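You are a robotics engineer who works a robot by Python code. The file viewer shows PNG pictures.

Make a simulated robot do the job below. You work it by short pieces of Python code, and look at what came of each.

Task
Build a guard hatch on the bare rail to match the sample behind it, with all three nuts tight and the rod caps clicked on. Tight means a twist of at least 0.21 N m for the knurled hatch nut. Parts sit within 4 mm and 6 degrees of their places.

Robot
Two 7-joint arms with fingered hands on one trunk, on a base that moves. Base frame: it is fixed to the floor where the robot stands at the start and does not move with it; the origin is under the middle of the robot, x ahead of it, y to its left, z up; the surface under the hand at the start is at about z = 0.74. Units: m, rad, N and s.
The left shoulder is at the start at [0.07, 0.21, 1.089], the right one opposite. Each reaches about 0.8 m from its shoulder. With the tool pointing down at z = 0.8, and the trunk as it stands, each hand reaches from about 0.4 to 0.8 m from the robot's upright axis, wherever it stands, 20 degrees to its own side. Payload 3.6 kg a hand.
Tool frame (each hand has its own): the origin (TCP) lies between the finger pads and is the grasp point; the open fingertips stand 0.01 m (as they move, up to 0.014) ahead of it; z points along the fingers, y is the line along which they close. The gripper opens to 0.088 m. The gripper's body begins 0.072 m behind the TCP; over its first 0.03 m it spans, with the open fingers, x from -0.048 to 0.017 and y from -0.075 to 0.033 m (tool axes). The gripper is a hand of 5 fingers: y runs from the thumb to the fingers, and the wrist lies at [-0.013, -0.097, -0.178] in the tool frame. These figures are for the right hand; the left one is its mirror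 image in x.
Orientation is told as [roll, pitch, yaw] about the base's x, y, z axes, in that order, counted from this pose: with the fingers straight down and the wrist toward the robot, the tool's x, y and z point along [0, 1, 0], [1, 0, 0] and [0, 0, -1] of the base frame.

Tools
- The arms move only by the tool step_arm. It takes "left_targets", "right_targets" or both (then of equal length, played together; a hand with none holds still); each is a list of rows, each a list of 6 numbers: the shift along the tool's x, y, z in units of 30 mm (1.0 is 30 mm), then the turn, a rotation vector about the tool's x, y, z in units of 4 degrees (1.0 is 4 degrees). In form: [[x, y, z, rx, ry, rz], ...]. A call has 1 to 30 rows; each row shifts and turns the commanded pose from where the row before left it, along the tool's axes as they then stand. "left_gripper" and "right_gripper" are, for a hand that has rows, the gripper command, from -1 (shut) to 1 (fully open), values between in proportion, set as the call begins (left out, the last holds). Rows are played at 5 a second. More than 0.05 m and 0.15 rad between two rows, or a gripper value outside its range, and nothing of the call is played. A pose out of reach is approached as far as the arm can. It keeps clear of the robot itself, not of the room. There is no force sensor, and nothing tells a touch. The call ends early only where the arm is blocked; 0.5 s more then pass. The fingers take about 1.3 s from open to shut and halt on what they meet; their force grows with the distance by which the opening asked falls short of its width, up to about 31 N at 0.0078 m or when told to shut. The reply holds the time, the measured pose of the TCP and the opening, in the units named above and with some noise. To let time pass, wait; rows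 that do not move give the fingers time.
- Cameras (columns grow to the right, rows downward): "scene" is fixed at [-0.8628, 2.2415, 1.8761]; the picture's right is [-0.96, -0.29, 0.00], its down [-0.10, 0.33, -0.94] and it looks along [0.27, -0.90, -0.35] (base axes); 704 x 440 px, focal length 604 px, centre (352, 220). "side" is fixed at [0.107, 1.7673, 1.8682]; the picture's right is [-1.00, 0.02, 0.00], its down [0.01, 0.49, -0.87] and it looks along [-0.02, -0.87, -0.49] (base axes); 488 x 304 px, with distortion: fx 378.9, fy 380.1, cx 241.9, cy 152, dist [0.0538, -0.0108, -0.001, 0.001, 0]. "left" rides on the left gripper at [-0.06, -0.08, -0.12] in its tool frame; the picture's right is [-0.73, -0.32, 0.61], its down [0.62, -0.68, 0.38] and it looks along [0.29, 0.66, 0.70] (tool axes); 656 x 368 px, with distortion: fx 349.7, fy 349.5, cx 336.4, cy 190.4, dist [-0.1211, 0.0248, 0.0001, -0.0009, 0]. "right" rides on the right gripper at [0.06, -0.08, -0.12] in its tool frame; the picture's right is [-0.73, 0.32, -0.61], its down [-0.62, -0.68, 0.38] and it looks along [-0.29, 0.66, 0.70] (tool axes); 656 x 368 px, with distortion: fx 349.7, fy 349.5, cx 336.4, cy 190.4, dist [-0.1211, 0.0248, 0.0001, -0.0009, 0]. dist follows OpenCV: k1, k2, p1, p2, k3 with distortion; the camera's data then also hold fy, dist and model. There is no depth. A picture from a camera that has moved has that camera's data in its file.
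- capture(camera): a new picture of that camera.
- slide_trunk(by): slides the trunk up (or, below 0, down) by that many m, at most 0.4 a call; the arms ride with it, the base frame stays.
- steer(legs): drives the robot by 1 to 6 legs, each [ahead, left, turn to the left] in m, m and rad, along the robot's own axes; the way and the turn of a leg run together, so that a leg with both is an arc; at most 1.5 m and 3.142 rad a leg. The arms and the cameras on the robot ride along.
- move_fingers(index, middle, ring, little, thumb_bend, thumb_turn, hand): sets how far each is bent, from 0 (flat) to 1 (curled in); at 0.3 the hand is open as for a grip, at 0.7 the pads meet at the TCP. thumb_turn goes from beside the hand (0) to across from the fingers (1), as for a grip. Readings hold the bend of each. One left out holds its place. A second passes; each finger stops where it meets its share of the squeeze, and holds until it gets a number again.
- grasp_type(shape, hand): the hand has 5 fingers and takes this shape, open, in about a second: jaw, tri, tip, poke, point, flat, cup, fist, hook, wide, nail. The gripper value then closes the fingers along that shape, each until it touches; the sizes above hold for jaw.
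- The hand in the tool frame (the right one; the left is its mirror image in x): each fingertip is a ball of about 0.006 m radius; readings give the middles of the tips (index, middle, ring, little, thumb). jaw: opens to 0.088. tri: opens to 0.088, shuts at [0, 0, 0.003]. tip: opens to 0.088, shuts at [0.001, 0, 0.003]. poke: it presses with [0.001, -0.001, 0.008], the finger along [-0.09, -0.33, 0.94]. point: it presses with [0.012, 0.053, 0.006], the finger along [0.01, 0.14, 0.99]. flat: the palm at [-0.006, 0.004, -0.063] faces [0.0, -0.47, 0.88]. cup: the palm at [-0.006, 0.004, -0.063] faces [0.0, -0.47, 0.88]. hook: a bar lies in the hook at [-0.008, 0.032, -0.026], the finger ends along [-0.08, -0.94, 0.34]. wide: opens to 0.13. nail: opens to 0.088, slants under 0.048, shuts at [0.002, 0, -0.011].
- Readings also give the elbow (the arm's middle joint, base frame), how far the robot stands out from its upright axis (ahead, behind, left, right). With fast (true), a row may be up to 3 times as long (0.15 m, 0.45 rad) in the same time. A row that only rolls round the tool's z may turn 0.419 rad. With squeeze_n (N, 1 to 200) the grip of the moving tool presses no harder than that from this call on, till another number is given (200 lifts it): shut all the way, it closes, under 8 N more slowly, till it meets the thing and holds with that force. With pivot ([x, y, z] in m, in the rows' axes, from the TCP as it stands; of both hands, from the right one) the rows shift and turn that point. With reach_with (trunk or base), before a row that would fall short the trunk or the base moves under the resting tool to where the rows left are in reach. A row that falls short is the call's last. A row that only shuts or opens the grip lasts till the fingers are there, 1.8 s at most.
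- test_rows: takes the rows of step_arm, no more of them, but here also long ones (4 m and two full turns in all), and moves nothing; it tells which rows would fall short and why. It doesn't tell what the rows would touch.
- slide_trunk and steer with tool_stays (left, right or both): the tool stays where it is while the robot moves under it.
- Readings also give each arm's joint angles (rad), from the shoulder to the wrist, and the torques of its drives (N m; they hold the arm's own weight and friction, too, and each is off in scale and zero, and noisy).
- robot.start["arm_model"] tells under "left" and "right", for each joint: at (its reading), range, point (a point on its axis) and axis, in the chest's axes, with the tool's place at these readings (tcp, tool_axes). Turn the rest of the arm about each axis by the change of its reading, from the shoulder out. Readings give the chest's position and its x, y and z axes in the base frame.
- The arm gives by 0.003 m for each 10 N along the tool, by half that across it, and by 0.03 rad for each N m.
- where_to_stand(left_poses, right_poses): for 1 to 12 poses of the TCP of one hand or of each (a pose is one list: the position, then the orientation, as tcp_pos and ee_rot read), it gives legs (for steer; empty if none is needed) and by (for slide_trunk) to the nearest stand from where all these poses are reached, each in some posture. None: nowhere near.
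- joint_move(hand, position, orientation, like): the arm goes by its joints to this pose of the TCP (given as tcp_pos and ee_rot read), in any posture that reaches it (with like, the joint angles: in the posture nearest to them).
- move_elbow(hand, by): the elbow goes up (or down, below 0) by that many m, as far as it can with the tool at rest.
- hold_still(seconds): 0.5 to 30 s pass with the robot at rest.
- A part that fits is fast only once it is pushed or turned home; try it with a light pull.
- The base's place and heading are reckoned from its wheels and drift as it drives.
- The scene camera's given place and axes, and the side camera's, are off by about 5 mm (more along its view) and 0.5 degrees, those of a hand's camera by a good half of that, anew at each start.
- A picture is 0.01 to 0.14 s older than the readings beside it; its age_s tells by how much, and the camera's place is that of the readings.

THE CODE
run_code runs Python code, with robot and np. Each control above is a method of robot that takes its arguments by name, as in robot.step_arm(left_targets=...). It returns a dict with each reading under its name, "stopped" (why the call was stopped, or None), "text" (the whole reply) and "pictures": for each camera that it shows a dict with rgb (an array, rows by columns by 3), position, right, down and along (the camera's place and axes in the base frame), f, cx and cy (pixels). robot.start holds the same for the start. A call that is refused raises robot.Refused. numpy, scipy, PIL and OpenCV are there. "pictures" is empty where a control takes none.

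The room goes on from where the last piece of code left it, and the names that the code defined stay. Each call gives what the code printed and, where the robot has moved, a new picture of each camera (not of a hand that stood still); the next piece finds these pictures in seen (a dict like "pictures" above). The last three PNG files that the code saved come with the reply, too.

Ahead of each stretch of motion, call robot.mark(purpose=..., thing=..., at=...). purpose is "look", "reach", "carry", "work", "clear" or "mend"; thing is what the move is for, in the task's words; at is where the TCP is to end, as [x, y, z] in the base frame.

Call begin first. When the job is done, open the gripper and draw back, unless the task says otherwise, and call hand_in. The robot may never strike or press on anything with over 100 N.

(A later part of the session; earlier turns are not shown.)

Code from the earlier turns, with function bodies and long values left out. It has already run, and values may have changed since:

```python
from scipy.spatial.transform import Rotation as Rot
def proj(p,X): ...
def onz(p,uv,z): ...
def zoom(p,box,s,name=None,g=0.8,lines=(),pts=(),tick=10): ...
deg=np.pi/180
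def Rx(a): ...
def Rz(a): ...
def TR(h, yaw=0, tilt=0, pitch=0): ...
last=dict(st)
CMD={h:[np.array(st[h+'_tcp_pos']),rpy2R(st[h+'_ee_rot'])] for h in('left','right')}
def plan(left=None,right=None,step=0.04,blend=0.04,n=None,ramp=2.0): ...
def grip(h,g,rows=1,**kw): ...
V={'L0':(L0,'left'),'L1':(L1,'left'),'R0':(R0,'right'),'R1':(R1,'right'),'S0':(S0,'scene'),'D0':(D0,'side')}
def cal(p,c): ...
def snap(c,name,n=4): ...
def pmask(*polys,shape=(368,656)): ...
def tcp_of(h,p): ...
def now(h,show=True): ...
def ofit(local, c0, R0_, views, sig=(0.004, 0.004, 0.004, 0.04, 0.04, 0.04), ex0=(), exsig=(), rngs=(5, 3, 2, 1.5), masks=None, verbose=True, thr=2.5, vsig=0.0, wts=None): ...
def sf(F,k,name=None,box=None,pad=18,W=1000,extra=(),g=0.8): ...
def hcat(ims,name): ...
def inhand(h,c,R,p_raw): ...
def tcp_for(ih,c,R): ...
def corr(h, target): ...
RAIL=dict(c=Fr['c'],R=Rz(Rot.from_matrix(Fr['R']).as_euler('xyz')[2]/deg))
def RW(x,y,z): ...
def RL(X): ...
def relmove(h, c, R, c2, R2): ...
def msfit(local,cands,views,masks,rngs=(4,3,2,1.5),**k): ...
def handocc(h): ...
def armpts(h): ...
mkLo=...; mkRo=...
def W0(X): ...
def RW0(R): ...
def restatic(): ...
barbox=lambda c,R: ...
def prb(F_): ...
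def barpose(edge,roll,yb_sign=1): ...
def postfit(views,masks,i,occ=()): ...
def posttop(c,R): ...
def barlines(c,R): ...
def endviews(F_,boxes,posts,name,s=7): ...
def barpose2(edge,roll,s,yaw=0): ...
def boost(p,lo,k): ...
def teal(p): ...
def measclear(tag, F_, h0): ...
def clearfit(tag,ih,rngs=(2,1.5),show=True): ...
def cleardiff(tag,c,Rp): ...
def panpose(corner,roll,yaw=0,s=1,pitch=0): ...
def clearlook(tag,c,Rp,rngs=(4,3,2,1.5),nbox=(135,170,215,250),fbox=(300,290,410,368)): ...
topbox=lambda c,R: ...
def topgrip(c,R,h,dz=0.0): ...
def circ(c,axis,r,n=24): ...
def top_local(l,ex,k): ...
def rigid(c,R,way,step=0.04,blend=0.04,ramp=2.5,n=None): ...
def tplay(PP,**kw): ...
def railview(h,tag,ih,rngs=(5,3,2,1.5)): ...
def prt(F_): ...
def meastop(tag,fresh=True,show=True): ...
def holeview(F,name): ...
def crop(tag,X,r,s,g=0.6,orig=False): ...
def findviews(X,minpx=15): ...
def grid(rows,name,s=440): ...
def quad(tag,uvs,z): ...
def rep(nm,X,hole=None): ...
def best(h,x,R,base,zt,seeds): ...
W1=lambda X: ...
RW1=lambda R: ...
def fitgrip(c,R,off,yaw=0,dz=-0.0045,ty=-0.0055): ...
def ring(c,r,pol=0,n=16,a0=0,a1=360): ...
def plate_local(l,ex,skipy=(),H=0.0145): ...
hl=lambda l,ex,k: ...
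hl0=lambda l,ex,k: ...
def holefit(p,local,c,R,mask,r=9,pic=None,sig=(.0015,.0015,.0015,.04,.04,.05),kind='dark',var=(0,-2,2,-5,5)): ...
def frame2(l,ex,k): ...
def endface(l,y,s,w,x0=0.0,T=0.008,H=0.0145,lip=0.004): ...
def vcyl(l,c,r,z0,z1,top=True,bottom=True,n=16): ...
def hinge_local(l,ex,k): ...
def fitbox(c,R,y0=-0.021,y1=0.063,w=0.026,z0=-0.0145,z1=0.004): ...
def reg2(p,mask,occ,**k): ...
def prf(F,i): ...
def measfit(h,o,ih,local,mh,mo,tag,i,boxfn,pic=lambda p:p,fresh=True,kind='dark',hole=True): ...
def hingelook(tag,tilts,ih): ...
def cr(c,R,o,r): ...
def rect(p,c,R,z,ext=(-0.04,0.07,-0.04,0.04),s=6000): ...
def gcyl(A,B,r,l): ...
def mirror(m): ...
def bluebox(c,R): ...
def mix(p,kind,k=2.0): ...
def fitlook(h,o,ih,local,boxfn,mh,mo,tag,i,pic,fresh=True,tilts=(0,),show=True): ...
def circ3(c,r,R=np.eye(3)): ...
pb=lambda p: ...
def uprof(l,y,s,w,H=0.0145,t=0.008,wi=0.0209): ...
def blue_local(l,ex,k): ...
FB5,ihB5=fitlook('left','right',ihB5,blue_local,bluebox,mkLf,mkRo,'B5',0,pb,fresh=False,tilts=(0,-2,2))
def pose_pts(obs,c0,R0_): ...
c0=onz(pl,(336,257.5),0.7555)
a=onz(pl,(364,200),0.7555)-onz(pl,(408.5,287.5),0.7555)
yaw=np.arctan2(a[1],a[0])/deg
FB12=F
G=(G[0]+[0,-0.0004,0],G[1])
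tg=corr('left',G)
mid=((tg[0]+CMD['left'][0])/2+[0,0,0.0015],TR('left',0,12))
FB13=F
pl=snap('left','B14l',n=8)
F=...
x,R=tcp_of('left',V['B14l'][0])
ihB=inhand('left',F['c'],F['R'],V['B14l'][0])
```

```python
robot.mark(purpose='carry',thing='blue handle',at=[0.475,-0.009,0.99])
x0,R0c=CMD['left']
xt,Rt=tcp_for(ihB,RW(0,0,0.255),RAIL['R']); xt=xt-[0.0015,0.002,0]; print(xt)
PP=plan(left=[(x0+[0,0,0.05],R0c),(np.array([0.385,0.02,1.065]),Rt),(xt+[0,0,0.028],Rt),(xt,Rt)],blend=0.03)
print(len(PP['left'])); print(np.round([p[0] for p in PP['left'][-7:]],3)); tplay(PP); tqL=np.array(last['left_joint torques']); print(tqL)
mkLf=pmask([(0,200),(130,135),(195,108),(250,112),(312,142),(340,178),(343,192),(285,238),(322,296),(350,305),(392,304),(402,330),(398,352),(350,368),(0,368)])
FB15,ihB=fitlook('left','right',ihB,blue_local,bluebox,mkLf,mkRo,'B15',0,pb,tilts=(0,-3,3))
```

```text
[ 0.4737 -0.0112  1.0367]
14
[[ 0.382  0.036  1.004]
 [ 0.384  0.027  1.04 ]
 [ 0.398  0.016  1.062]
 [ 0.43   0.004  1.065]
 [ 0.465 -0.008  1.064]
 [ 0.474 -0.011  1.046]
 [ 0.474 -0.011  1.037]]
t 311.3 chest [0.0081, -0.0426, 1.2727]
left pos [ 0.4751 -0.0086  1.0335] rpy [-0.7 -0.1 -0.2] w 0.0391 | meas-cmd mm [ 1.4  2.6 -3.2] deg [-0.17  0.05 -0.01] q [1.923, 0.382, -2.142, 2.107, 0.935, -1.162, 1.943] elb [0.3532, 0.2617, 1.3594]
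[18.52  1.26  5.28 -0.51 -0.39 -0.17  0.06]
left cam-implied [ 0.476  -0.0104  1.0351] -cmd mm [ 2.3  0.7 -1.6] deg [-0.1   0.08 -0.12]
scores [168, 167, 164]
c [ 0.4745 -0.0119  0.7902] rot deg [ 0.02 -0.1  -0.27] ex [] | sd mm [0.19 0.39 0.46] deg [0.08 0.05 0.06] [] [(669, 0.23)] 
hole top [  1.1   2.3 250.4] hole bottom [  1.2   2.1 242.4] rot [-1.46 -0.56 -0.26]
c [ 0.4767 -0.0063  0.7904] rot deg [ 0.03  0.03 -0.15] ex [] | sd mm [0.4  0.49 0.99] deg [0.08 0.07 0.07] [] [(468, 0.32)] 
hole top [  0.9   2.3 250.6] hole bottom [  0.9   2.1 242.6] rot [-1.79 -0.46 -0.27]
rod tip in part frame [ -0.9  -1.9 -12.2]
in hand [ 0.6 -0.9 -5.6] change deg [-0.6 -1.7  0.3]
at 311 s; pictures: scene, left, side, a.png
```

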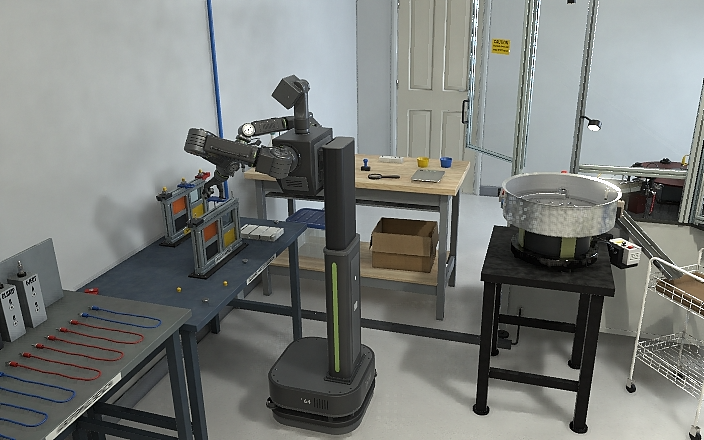

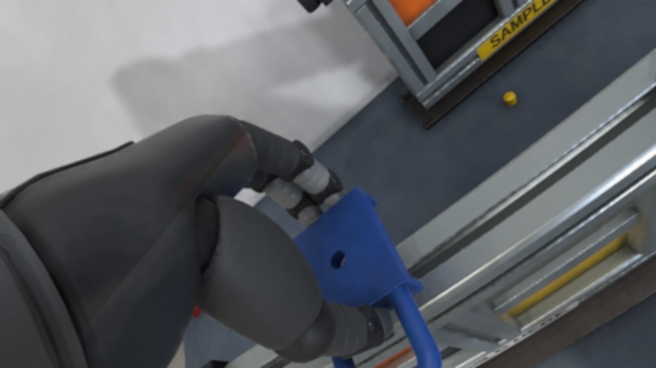

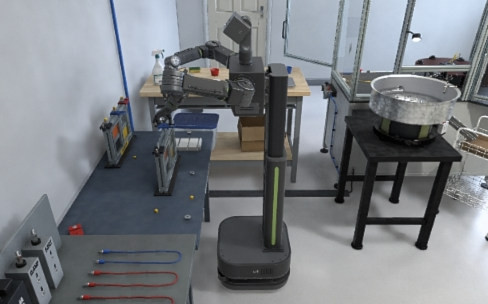

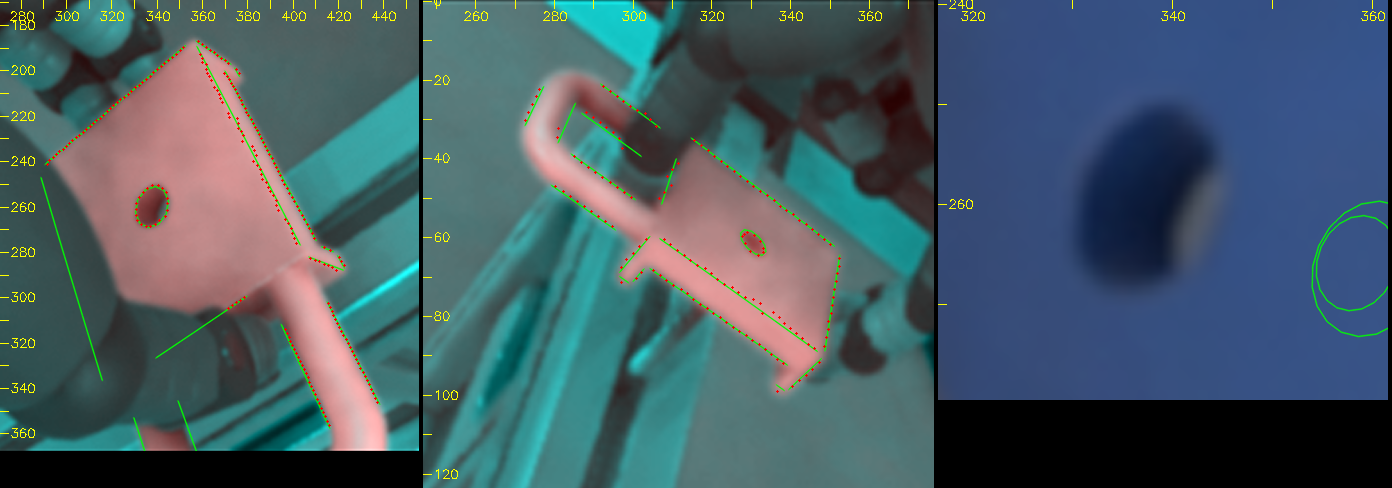

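```python
F=FB15
tg=relmove('left',F['c'],F['R'],RW(0.0001,0.0003,0.247),RAIL['R']); print(tg[0]-CMD['left'][0])
tplay(plan(left=[tg],n=2)); print(last['left_joint torques'])
FB16,ihB=fitlook('left','right',ihB,blue_local,bluebox,mkLf,mkRo,'B16',0,pb,tilts=(0,-3,3))
```

```text
[-0.0008 -0.0019 -0.0038]
t 312.1 chest [0.0082, -0.0428, 1.2727]
left pos [ 0.4752 -0.0102  1.0307] rpy [0.9 0.5 0.3] w 0.0391 | meas-cmd mm [ 2.3  2.9 -2.2] deg [-0.3   0.17  0.22] q [1.918, 0.354, -2.142, 2.084, 0.962, -1.182, 1.932] elb [0.3566, 0.2524, 1.3585]
[17.3, 0.25, 5.65, -1.1, -0.28, -0.22, 0.08]
left cam-implied [ 0.4762 -0.0113  1.0309] -cmd mm [ 3.3  1.8 -2. ] deg [-0.38  0.24  0.25]
scores [164, 165, 163]
c [ 0.4746 -0.0112  0.7897] rot deg [-0.01 -0.09 -0.14] ex [] | sd mm [0.19 0.36 0.44] deg [0.08 0.05 0.06] [] [(688, 0.27)] 
hole top [  1.7   0.6 246. ] hole bottom [  1.8   0.6 238. ] rot [-0.44 -0.49  0.06]
c [ 0.4767 -0.0062  0.7906] rot deg [ 0.04  0.04 -0.15] ex [] | sd mm [0.41 0.5  1.  ] deg [0.08 0.07 0.07] [] [(474, 0.32)] 
hole top [  1.3   0.5 246.6] hole bottom [  1.3   0.5 238.6] rot [-0.38 -0.08  0.17]
rod tip in part frame [-1.3 -0.5 -8.1]
in hand [ 0.7 -0.6 -5.3] change deg [-0.2 -0.1  0.1]
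at 312 s; pictures: scene, left, side, a.png
```

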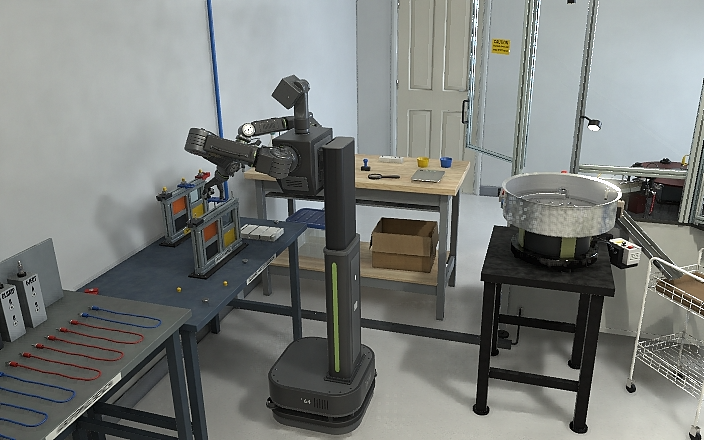

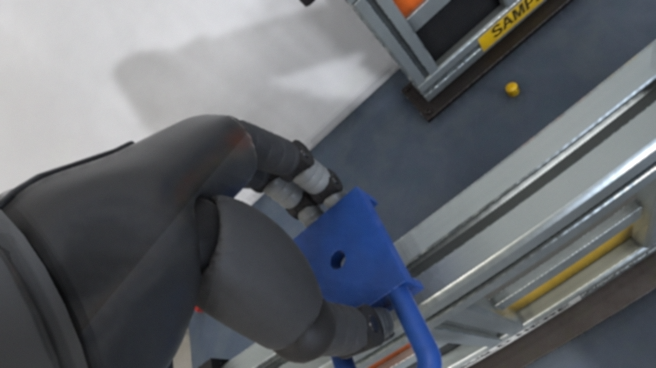

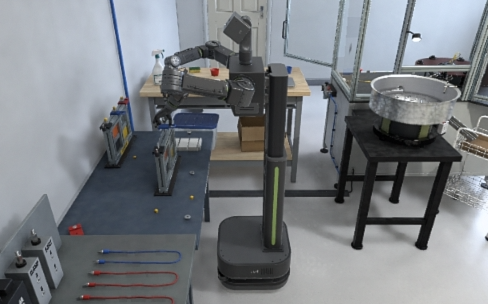

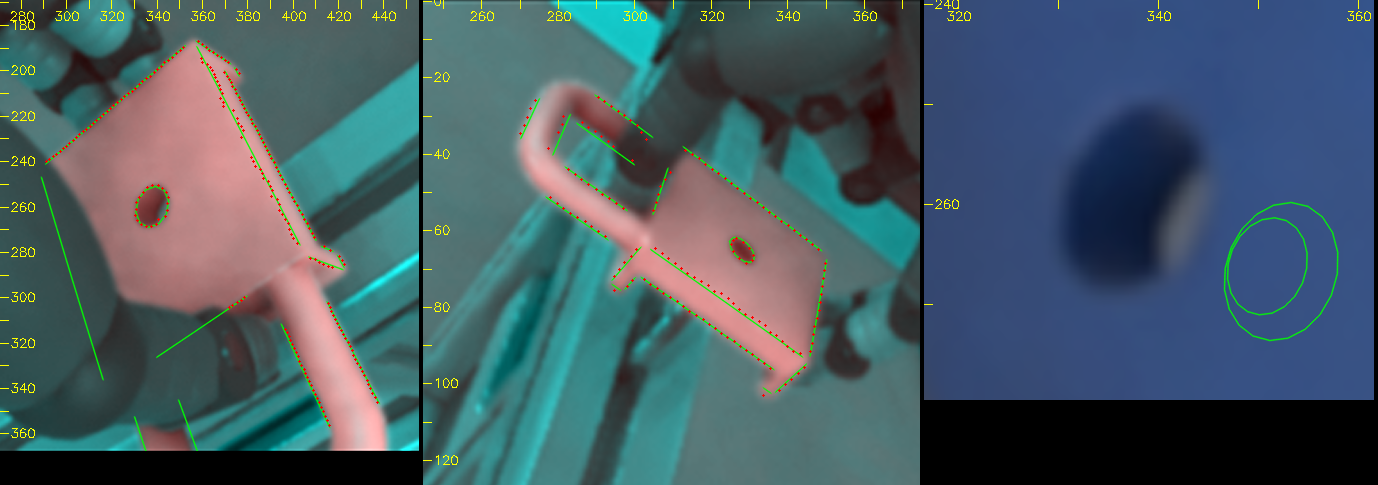

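```python
x0,R0c=CMD['left']
tplay({'left':[(x0+[-0.0014,-0.0003,-0.0003],R0c),(x0+[-0.0014,-0.0003,-0.0025],R0c)]}); print(last['left_joint torques'])
FB17,ihB=fitlook('left','right',ihB,blue_local,bluebox,mkLf,mkRo,'B17',0,pb,tilts=(0,-3,3))
```

```text
t 312.9 chest [0.0082, -0.0427, 1.2727]
left pos [ 0.4748 -0.0109  1.0276] rpy [0.9 0.5 0.2] w 0.0389 | meas-cmd mm [ 3.3  2.5 -2.8] deg [-0.3   0.17  0.11] q [1.911, 0.351, -2.143, 2.086, 0.953, -1.185, 1.939] elb [0.3588, 0.2518, 1.356]
[17.55, 1.09, 5.24, -0.98, -0.42, -0.12, 0.07]
left cam-implied [ 0.4752 -0.0117  1.0279] -cmd mm [ 3.7  1.8 -2.5] deg [-0.37  0.25  0.07]
scores [169, 169, 174]
c [ 0.4745 -0.0116  0.7894] rot deg [ 0.01 -0.07 -0.21] ex [] | sd mm [0.19 0.35 0.42] deg [0.08 0.05 0.06] [] [(673, 0.2)] 
hole top [  0.9   0.2 243.3] hole bottom [  0.9   0.2 235.3] rot [ 0.03 -0.35  2.14]
c [ 0.4768 -0.0063  0.7905] rot deg [ 0.03  0.03 -0.15] ex [] | sd mm [0.42 0.51 1.01] deg [0.08 0.07 0.07] [] [(461, 0.34)] 
hole top [  0.4   0.1 243.8] hole bottom [  0.4   0.  235.8] rot [-0.36 -0.02  2.25]
rod tip in part frame [-0.4 -0.  -5.3]
in hand [ 0.1 -0.5 -5.3] change deg [ 0.1  0.  -2.2]
at 313 s; pictures: scene, side, a.png
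```

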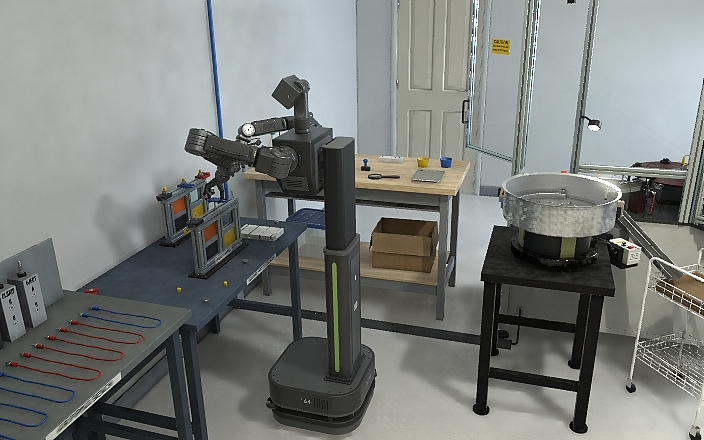

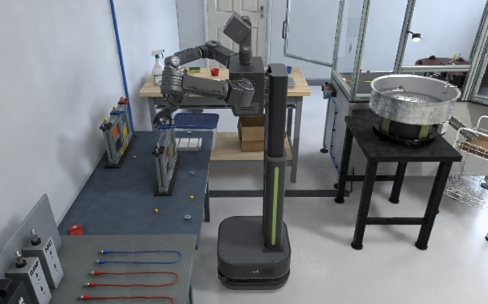

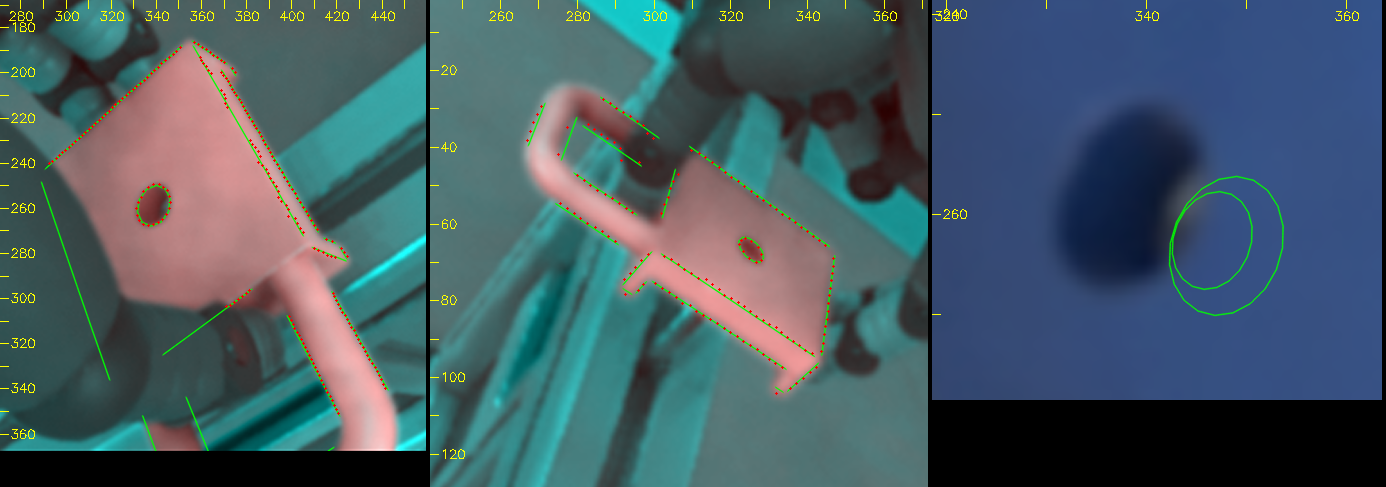

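```python
F=FB17
tg=relmove('left',F['c'],F['R'],RW(0.0,0.0001,0.2385),RAIL['R']@Rz(0.3)); print(tg[0]-CMD['left'][0])
tplay(plan(left=[tg],n=2)); print(last['left_joint torques'])
FB18,ihB=fitlook('left','right',ihB,blue_local,bluebox,mkLf,mkRo,'B18',0,pb,tilts=(0,-4,4,10))
```

```text
[-0.0005  0.0001 -0.0053]
t 313.6 chest [0.0078, -0.0431, 1.2722]
left pos [ 0.4738 -0.0115  1.0254] rpy [ 1.7  0.1 -1.8] w 0.0389 | meas-cmd mm [2.8 1.8 0.2] deg [ 0.13 -0.27  0.1 ] q [1.906, 0.349, -2.152, 2.086, 0.93, -1.173, 1.918] elb [0.3595, 0.2508, 1.354]
[14.62, 0.71, 3.55, 0.79, 0.15, 0.1, -0.02]
left cam-implied [ 0.4742 -0.0112  1.0239] -cmd mm [ 3.2  2.  -1.3] deg [ 0.04 -0.22  0.14]
scores [161, 162, 160, 72]
c [ 0.4747 -0.0097  0.7879] rot deg [ 0.   -0.14 -0.16] ex [] | sd mm [0.19 0.36 0.42] deg [0.08 0.05 0.06] [] [(702, 0.25)] 
hole top [  0.4  -1.2 241. ] hole bottom [  0.6  -0.8 233. ] rot [ 2.89 -0.98 -0.69]
c [ 0.477  -0.006   0.7901] rot deg [ 0.04  0.04 -0.13] ex [] | sd mm [0.43 0.51 1.04] deg [0.08 0.07 0.07] [] [(443, 0.35)] 
hole top [ -0.4  -1.4 242. ] hole bottom [ -0.4  -0.9 234. ] rot [ 3.39 -0.18 -0.49]
rod tip in part frame [ 0.4  1.2 -3.6]
in hand [ 0.1 -0.3 -6. ] change deg [0.3 3.  0.8]
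at 314 s; pictures: scene, left, side, a.png
```

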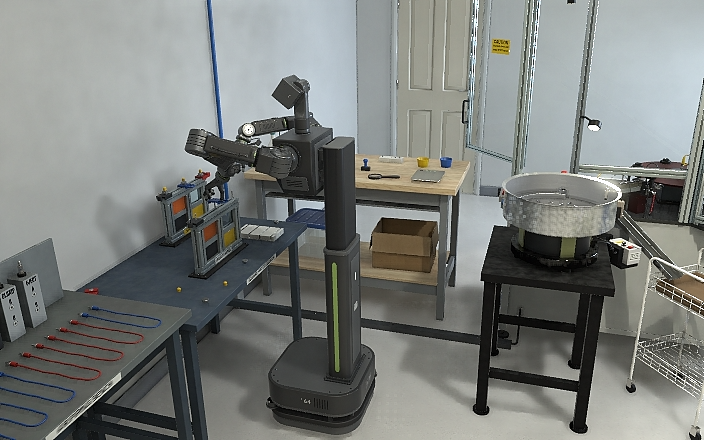

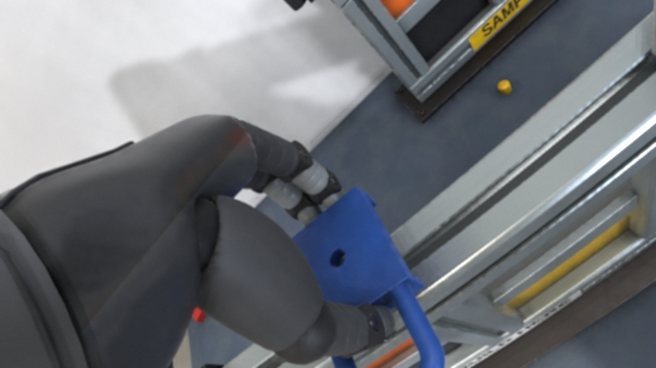

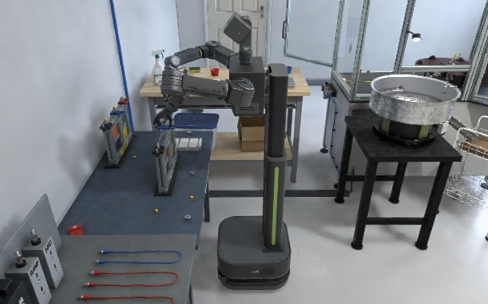

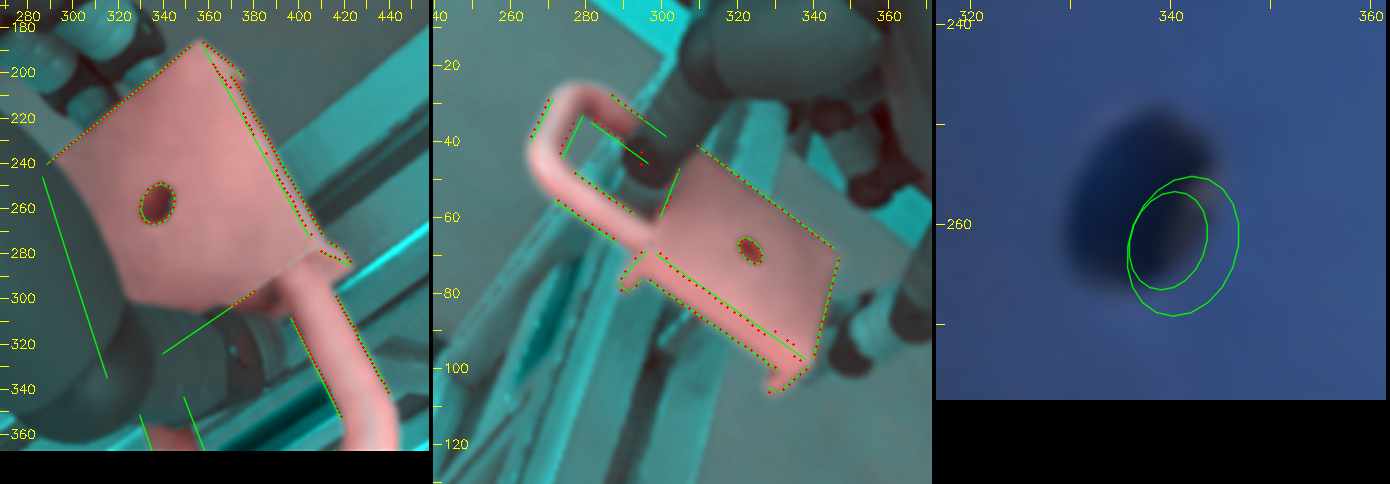

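```python
def rodlines(q,x,y,zt,i=0):
    l=RL(q['position']); sg=gcyl([x,y+0.16*i,0.2008],[x,y+0.16*i,zt-0.001],0.003,l)
    return [np.array([RW(*a),RW(*b)]) for a,b,_ in sg]+[circ3(RW(x,y+0.16*i,zt),0.0021)]
def stretch(p,lo,hi):
    q=dict(p); q['rgb']=np.clip((p['rgb'].astype(float)-lo)/(hi-lo)*255,0,255).astype(np.uint8); return q
q10,_=reg2(cal(*V['B10r']),mkRo,handocc('left'))
ims=[]
for q in (FB5['q'],FB5['q2'],q10):
    uv=proj(q,RW(0,0,0.222))[0]; b=(uv[0]-22,uv[1]-20,uv[0]+22,uv[1]+20)
    ims.append(np.vstack([zoom(stretch(q,60,170),b,11,g=1.0),zoom(stretch(q,60,170),b,11,g=1.0,lines=rodlines(q,0,0,0.2385))]))
hcat(ims,'a.png')
```

```text
c [ 0.4757 -0.0067  0.7902] rot deg [ 0.08  0.06 -0.19] ex [] | sd mm [0.28 0.47 0.8 ] deg [0.07 0.07 0.06] [] [(611, 0.3)]
at 314 s; pictures: a.png
```

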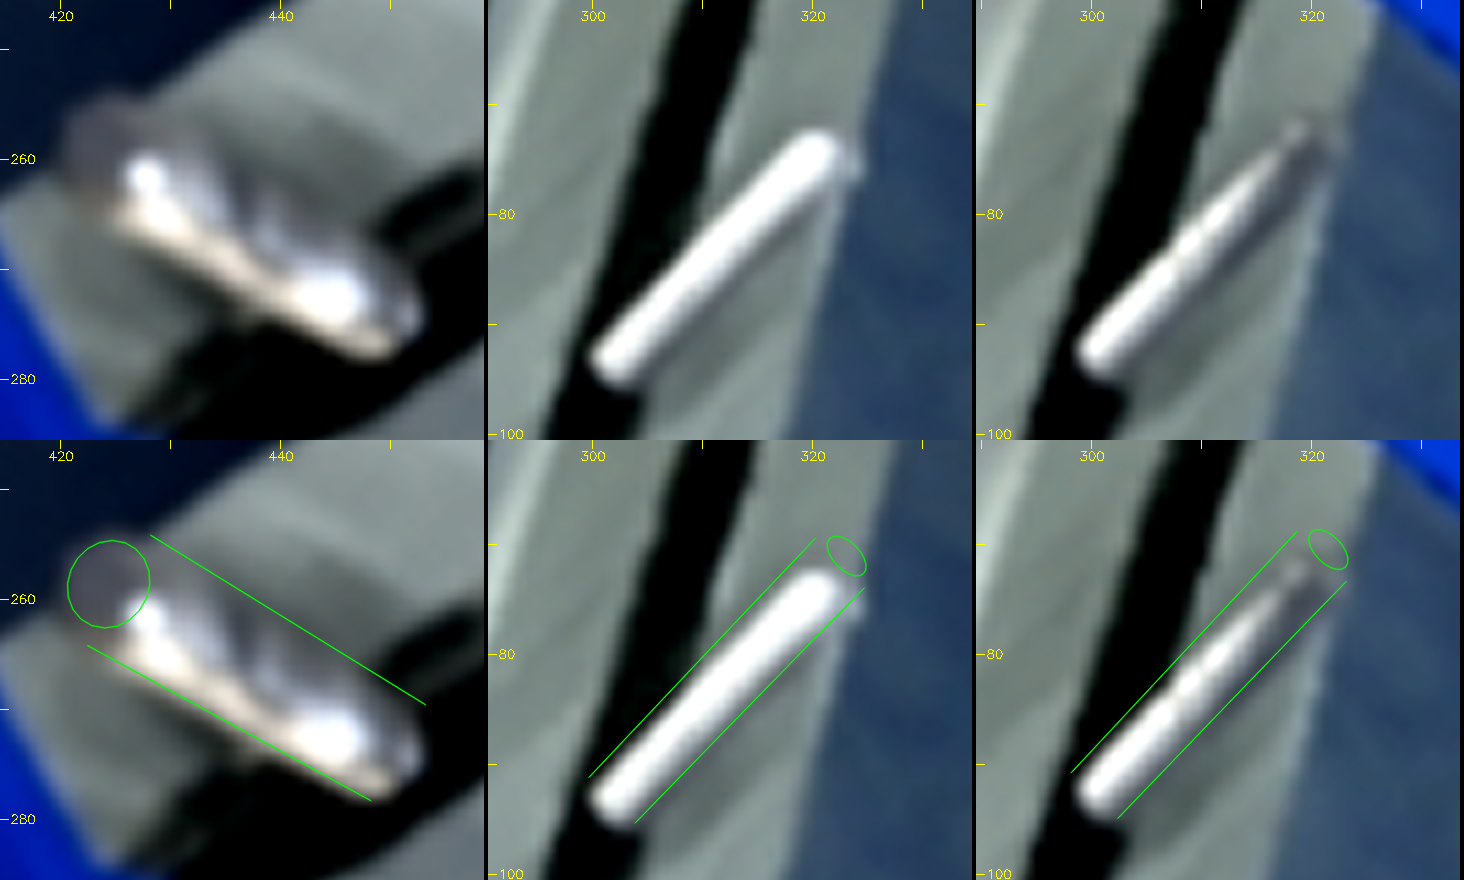

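```python
pn=snap('left','B18n',n=32)
ims=[]
for t,F in (('B16l',FB16),('B17l',FB17),('B18n',FB18)):
    q=dict(F['q']); q['rgb']=V[t][0]['rgb']; c=F['c']+F['voff'][0]; uv=proj(q,c)[0]; b=(uv[0]-13,uv[1]-13,uv[0]+15,uv[1]+13)
    L=[circ3(c,0.0038,F['R']),circ3(c+F['R']@[0,0,-0.008],0.0038,F['R']),(circ3(RW(0.001,0.0005,0.237),0.0021),(255,0,0))]
    ims.append(np.vstack([zoom(stretch(q,0,110),b,16,g=1.0),zoom(stretch(q,0,110),b,16,g=1.0,lines=L)]))
hcat(ims,'a.png')
```

```text
at 314 s; pictures: a.png
```

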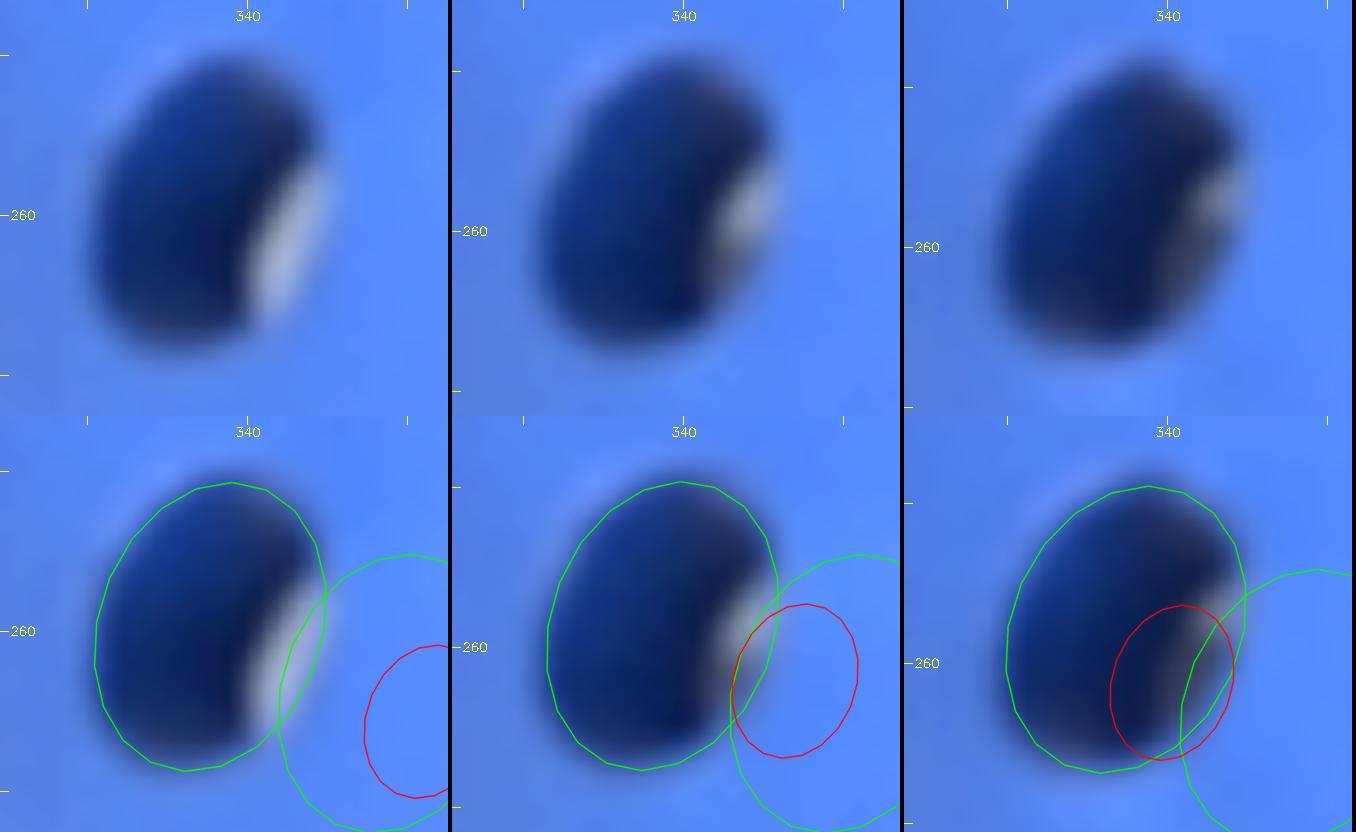

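```python
robot.mark(purpose='mend',thing='blue handle',at=[0.475,-0.009,1.025])
x0,R0c=CMD['left']; R1=Rx(-1.0)@R0c
tplay({'left':[(x0+[0,0.0003,0.0045],R0c),(x0+[0.0010,0.002,0.0055],R1),(x0+[0.0010,0.002,0.003],R1)]}); print(last['left_joint torques'])
def holeview(tag,F,name='b.png',lo=0,hi=110,h='left',i=0,ro=(0.001,0.0005,0.237)):
    pn=snap(h,tag+'n',n=24); q=dict(F['q']); q['rgb']=pn['rgb']; c=F['c']+F['voff'][0]; uv=proj(q,c)[0]; b=(uv[0]-13,uv[1]-13,uv[0]+15,uv[1]+13)
    L=[circ3(c,0.0038,F['R']),circ3(c+F['R']@[0,0,-0.008],0.0038,F['R']),(circ3(RW(ro[0],ro[1]+0.16*i,ro[2]),0.0021),(255,0,0))]
    hcat([zoom(stretch(q,lo,hi),b,16,g=1.0),zoom(stretch(q,lo,hi),b,16,g=1.0,lines=L)],name)
FB19,ihB=fitlook('left','right',ihB,blue_local,bluebox,mkLf,mkRo,'B19',0,pb,tilts=(0,-4,4)); holeview('B19',FB19)
```

```text
t 314.6 chest [0.0081, -0.044, 1.2733]
left pos [ 0.4734 -0.0094  1.0262] rpy [ 0.5  0.5 -1.9] w 0.0388 | meas-cmd mm [ 1.4  1.9 -2. ] deg [-0.12  0.17 -0.06] q [1.913, 0.365, -2.162, 2.096, 0.925, -1.147, 1.925] elb [0.3547, 0.2552, 1.3565]
[18.48, 0.04, 4.94, -0.81, -0.29, -0.09, 0.08]
left cam-implied [ 0.4752 -0.0086  1.0255] -cmd mm [ 3.2  2.7 -2.7] deg [-0.07  0.11  0.02]
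scores [156, 154, 86]
c [ 0.4757 -0.0095  0.7888] rot deg [-0.01 -0.14 -0.13] ex [] | sd mm [0.19 0.32 0.43] deg [0.08 0.05 0.06] [] [(698, 0.24)] 
hole top [ -0.3   1.9 242.5] hole bottom [ -0.4   1.9 234.5] rot [ 0.14  0.42 -1.7 ]
c [ 0.4768 -0.0064  0.7906] rot deg [ 0.03  0.04 -0.16] ex [] | sd mm [0.39 0.49 0.96] deg [0.08 0.07 0.07] [] [(468, 0.29)] 
hole top [ -0.6   1.8 242.4] hole bottom [ -0.6   1.8 234.4] rot [-0.42  0.44 -1.71]
rod tip in part frame [ 0.7 -1.8 -4. ]
in hand [ 1.  -0.5 -5.8] change deg [ 0.3 -2.7  1.1]
at 315 s; pictures: scene, side, a.png, b.png
```

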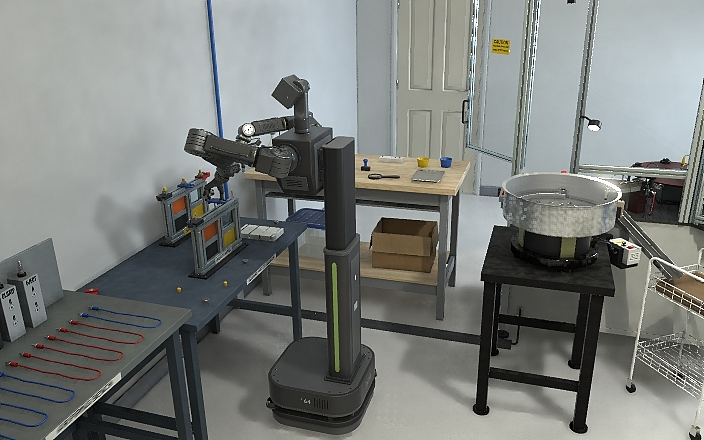

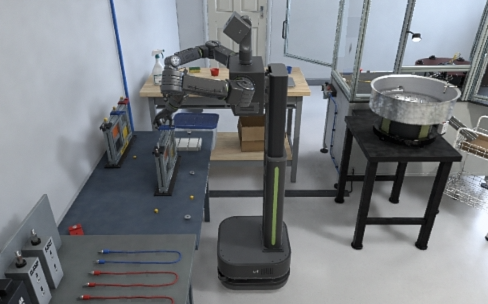

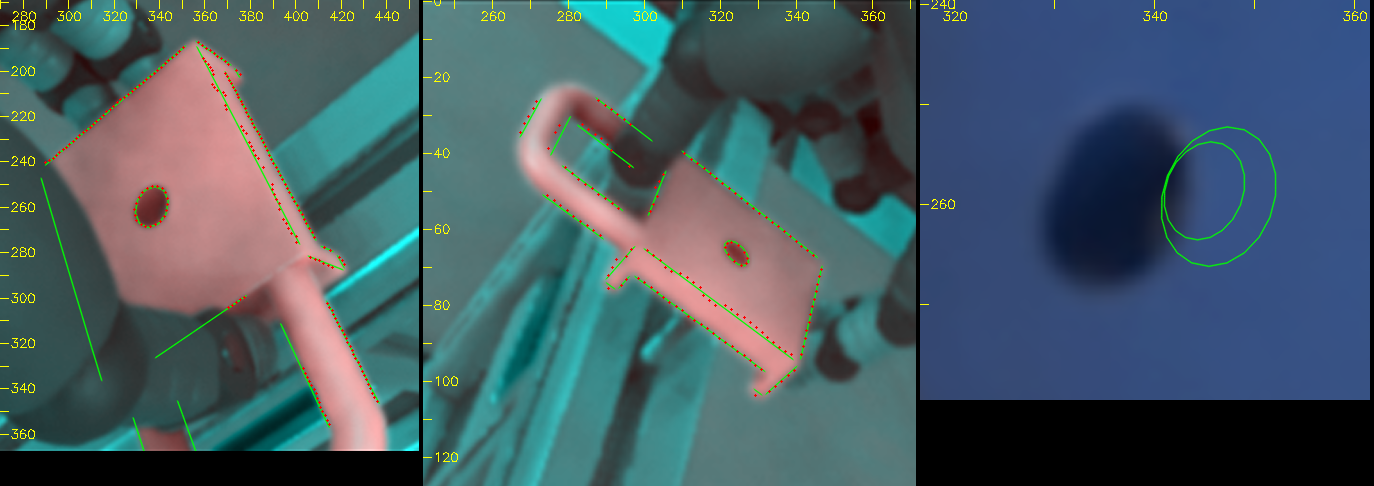

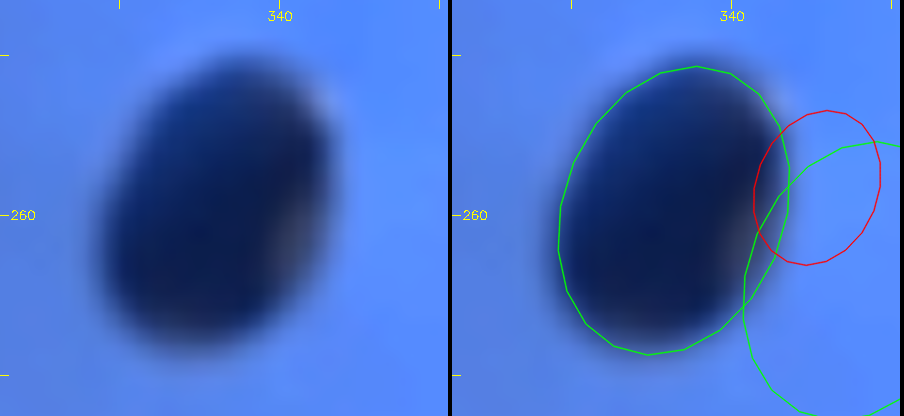

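```python
robot.mark(purpose='carry',thing='blue handle',at=[0.475,-0.009,0.99])
x0,R0c=CMD['left']
tplay({'left':[(x0+[0.0012,-0.0003,0.0],R0c),(x0+[0.0012,-0.0003,-0.0035],R0c)]}); print(last['left_joint torques'])
FB20,ihB=fitlook('left','right',ihB,blue_local,bluebox,mkLf,mkRo,'B20',0,pb,tilts=(0,-4,4)); holeview('B20',FB20)
```

```text
t 315.6 chest [0.0084, -0.0436, 1.2732]
left pos [ 0.4772 -0.0093  1.0235] rpy [ 0.6  0.6 -1.9] w 0.0388 | meas-cmd mm [ 4.   2.3 -1.2] deg [ 0.    0.29 -0.06] q [1.906, 0.36, -2.164, 2.086, 0.92, -1.145, 1.923] elb [0.3598, 0.2525, 1.3537]
[18.64, 0.64, 5.89, -0.04, -0.4, 0.06, 0.13]
left cam-implied [ 0.4767 -0.0096  1.0227] -cmd mm [ 3.5  2.  -2. ] deg [ 0.01  0.1  -0.  ]
scores [154, 153, 76]
c [ 0.4752 -0.0101  0.7889] rot deg [-0.01 -0.19 -0.15] ex [] | sd mm [0.19 0.32 0.41] deg [0.08 0.05 0.06] [] [(705, 0.22)] 
hole top [  1.9   2.3 239.5] hole bottom [  1.8   2.2 231.5] rot [-0.38  0.53 -2.91]
c [ 0.4768 -0.0062  0.7904] rot deg [ 0.04  0.02 -0.15] ex [] | sd mm [0.4  0.49 0.98] deg [0.08 0.07 0.07] [] [(477, 0.33)] 
hole top [  1.6   2.2 239.6] hole bottom [  1.5   2.1 231.6] rot [-0.66  0.64 -2.9 ]
rod tip in part frame [-1.5 -2.3 -1.1]
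in hand [ 1.7 -0.6 -5.8] change deg [ 0.1 -0.3  1.2]
at 316 s; pictures: scene, side, a.png, b.png
```

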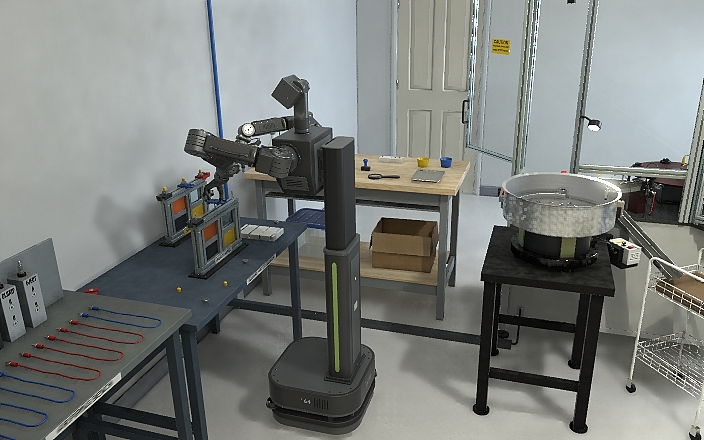

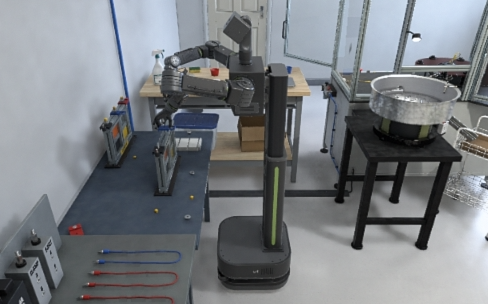

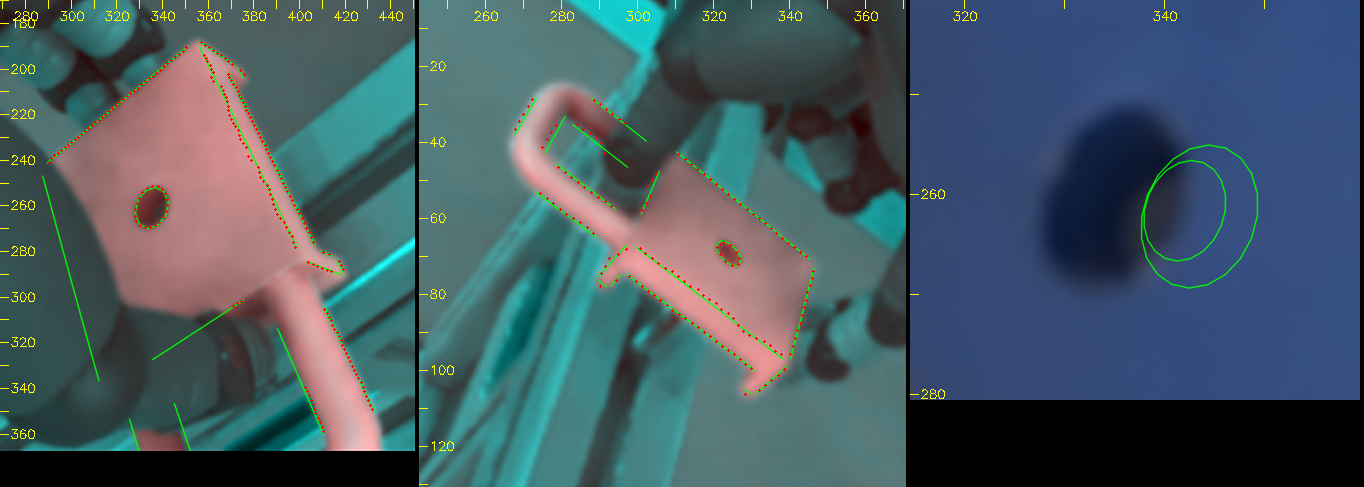

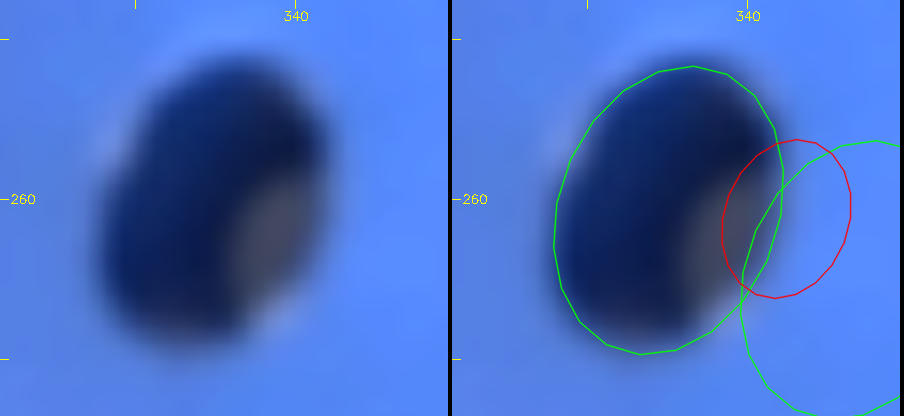

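```python
x0,R0c=CMD['left']; R1=Rz(1.0)@R0c
tplay(plan(left=[(x0+[0,0.001,-0.008],R1)],n=3)); print(last['left_joint torques'])
FB21,ihB=fitlook('left','right',ihB,blue_local,bluebox,mkLf,mkRo,'B21',0,pb,tilts=(0,-4,4)); holeview('B21',FB21,hi=200)
```

```text
t 316.6 chest [0.0085, -0.0441, 1.2732]
left pos [ 0.4759 -0.0098  1.0147] rpy [ 0.6  0.5 -1. ] w 0.0389 | meas-cmd mm [ 2.7  0.8 -2. ] deg [ 0.05  0.23 -0.09] q [1.885, 0.356, -2.169, 2.08, 0.901, -1.155, 1.946] elb [0.3586, 0.2531, 1.3491]
[17.11, 1.03, 4.9, 0.11, -0.21, -0.06, 0.03]
left cam-implied [ 0.4759 -0.0101  1.0146] -cmd mm [ 2.7  0.5 -2. ] deg [ 0.04  0.25 -0.08]
scores [144, 143, 141]
c [ 0.4745 -0.012   0.7886] rot deg [ 0.02 -0.08 -0.21] ex [] | sd mm [0.18 0.31 0.38] deg [0.07 0.04 0.06] [] [(697, 0.21)] 
hole top [  1.6   3.4 231.3] hole bottom [  1.6   3.3 223.3] rot [-0.57  0.23 -1.75]
c [ 0.4766 -0.0063  0.7907] rot deg [ 0.03  0.04 -0.15] ex [] | sd mm [0.42 0.51 1.04] deg [0.08 0.07 0.08] [] [(451, 0.34)] 
hole top [  1.2   3.3 231.5] hole bottom [  1.1   3.2 223.5] rot [-0.68  0.52 -1.68]
rod tip in part frame [-1.2 -3.4  7. ]
in hand [ 1.4 -0.4 -5.5] change deg [-0.2 -0.  -0.2]
at 317 s; pictures: scene, left, side, a.png, b.png
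```

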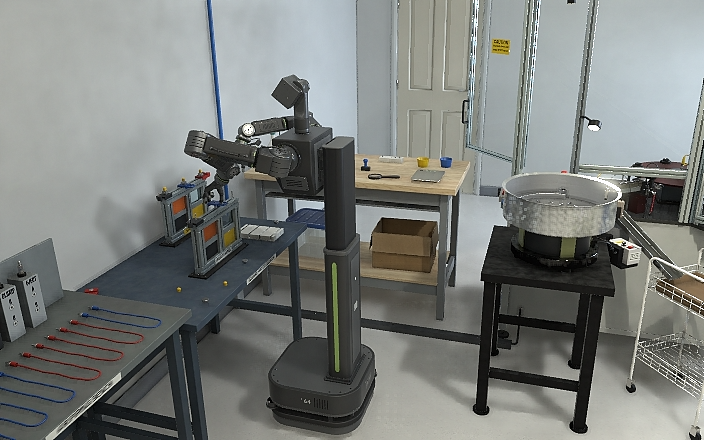

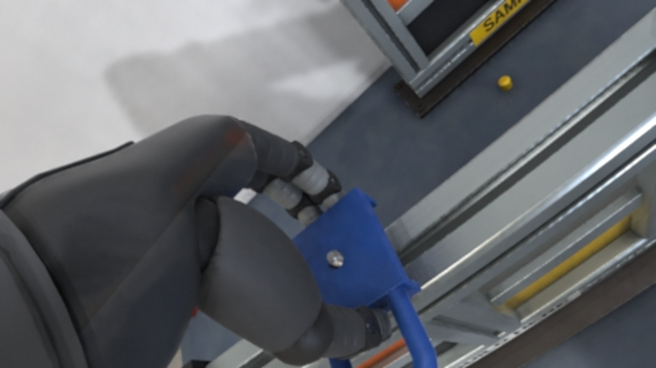

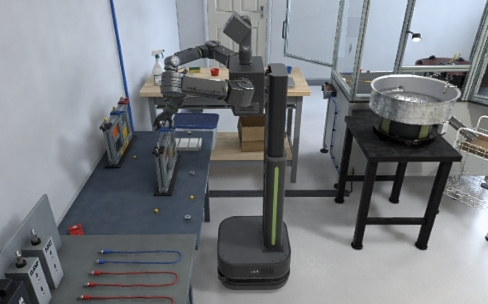

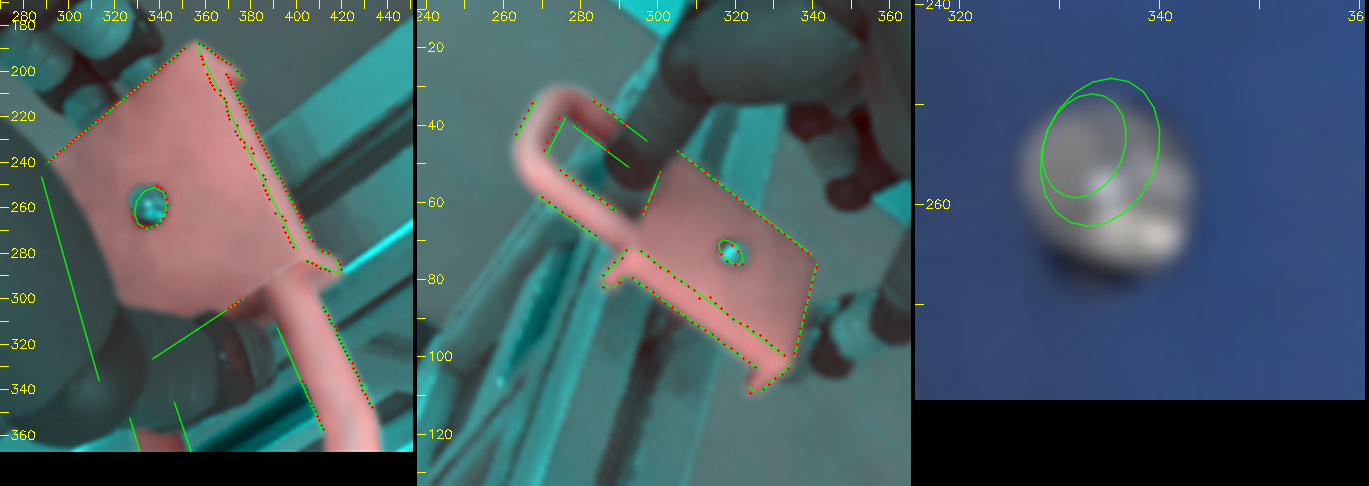

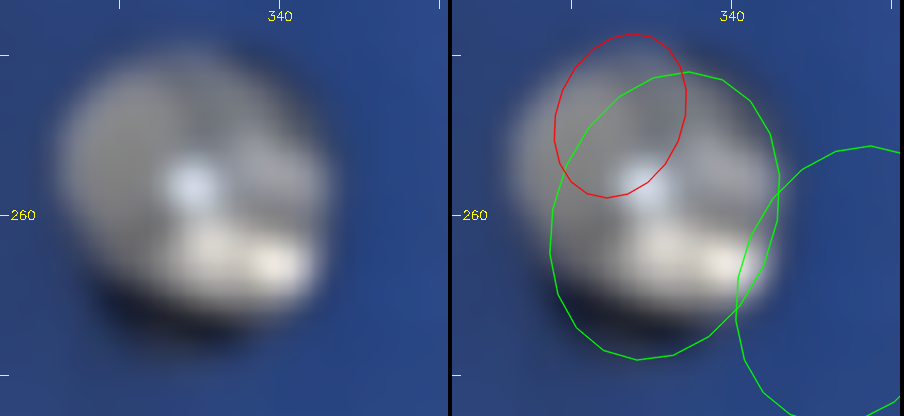

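```python
F=FB21
tg=relmove('left',F['c'],F['R'],RW(0.0012,0.0026,0.2145),RAIL['R']); print(tg[0]-CMD['left'][0])
tplay(plan(left=[tg],n=5)); print(last['left_joint torques'])
FB22,ihB=fitlook('left','right',ihB,blue_local,bluebox,mkLf,mkRo,'B22',0,pb,tilts=(0,-4,4))
```

```text
[ 0.0002 -0.0007 -0.0171]
t 318.2 chest [0.0082, -0.0433, 1.2726]
left pos [ 0.4753 -0.01    0.9964] rpy [ 1.2 -0.2  0.6] w 0.0388 | meas-cmd mm [ 1.9  1.3 -3.2] deg [-0.05  0.01 -0.17] q [1.838, 0.332, -2.183, 2.065, 0.85, -1.192, 2.0] elb [0.3671, 0.2448, 1.3392]
[16.98, -0.13, 5.01, 0.39, -0.08, 0.01, -0.01]
left cam-implied [ 0.4758 -0.0082  0.9975] -cmd mm [ 2.3  3.1 -2.1] deg [-0.24 -0.14 -0.17]
scores [155, 151, 157]
c [ 0.4751 -0.0082  0.7868] rot deg [-0.04 -0.08 -0.24] ex [] | sd mm [0.17 0.3  0.32] deg [0.07 0.04 0.06] [] [(725, 0.34)] 
hole top [  0.9   0.9 215.9] hole bottom [  0.9   1.  207.9] rot [ 0.79 -0.56  0.7 ]
c [ 0.4767 -0.0062  0.7905] rot deg [ 0.03  0.02 -0.14] ex [] | sd mm [0.37 0.49 0.96] deg [0.08 0.07 0.07] [] [(501, 0.34)] 
hole top [  0.6   0.9 215.7] hole bottom [  0.7   0.9 207.7] rot [ 0.12 -0.51  0.71]
rod tip in part frame [-0.4 -0.9 22.8]
in hand [ 1.2 -0.  -5.2] change deg [-0.1  0.3 -0.8]
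at 318 s; pictures: scene, left, side, a.png
```

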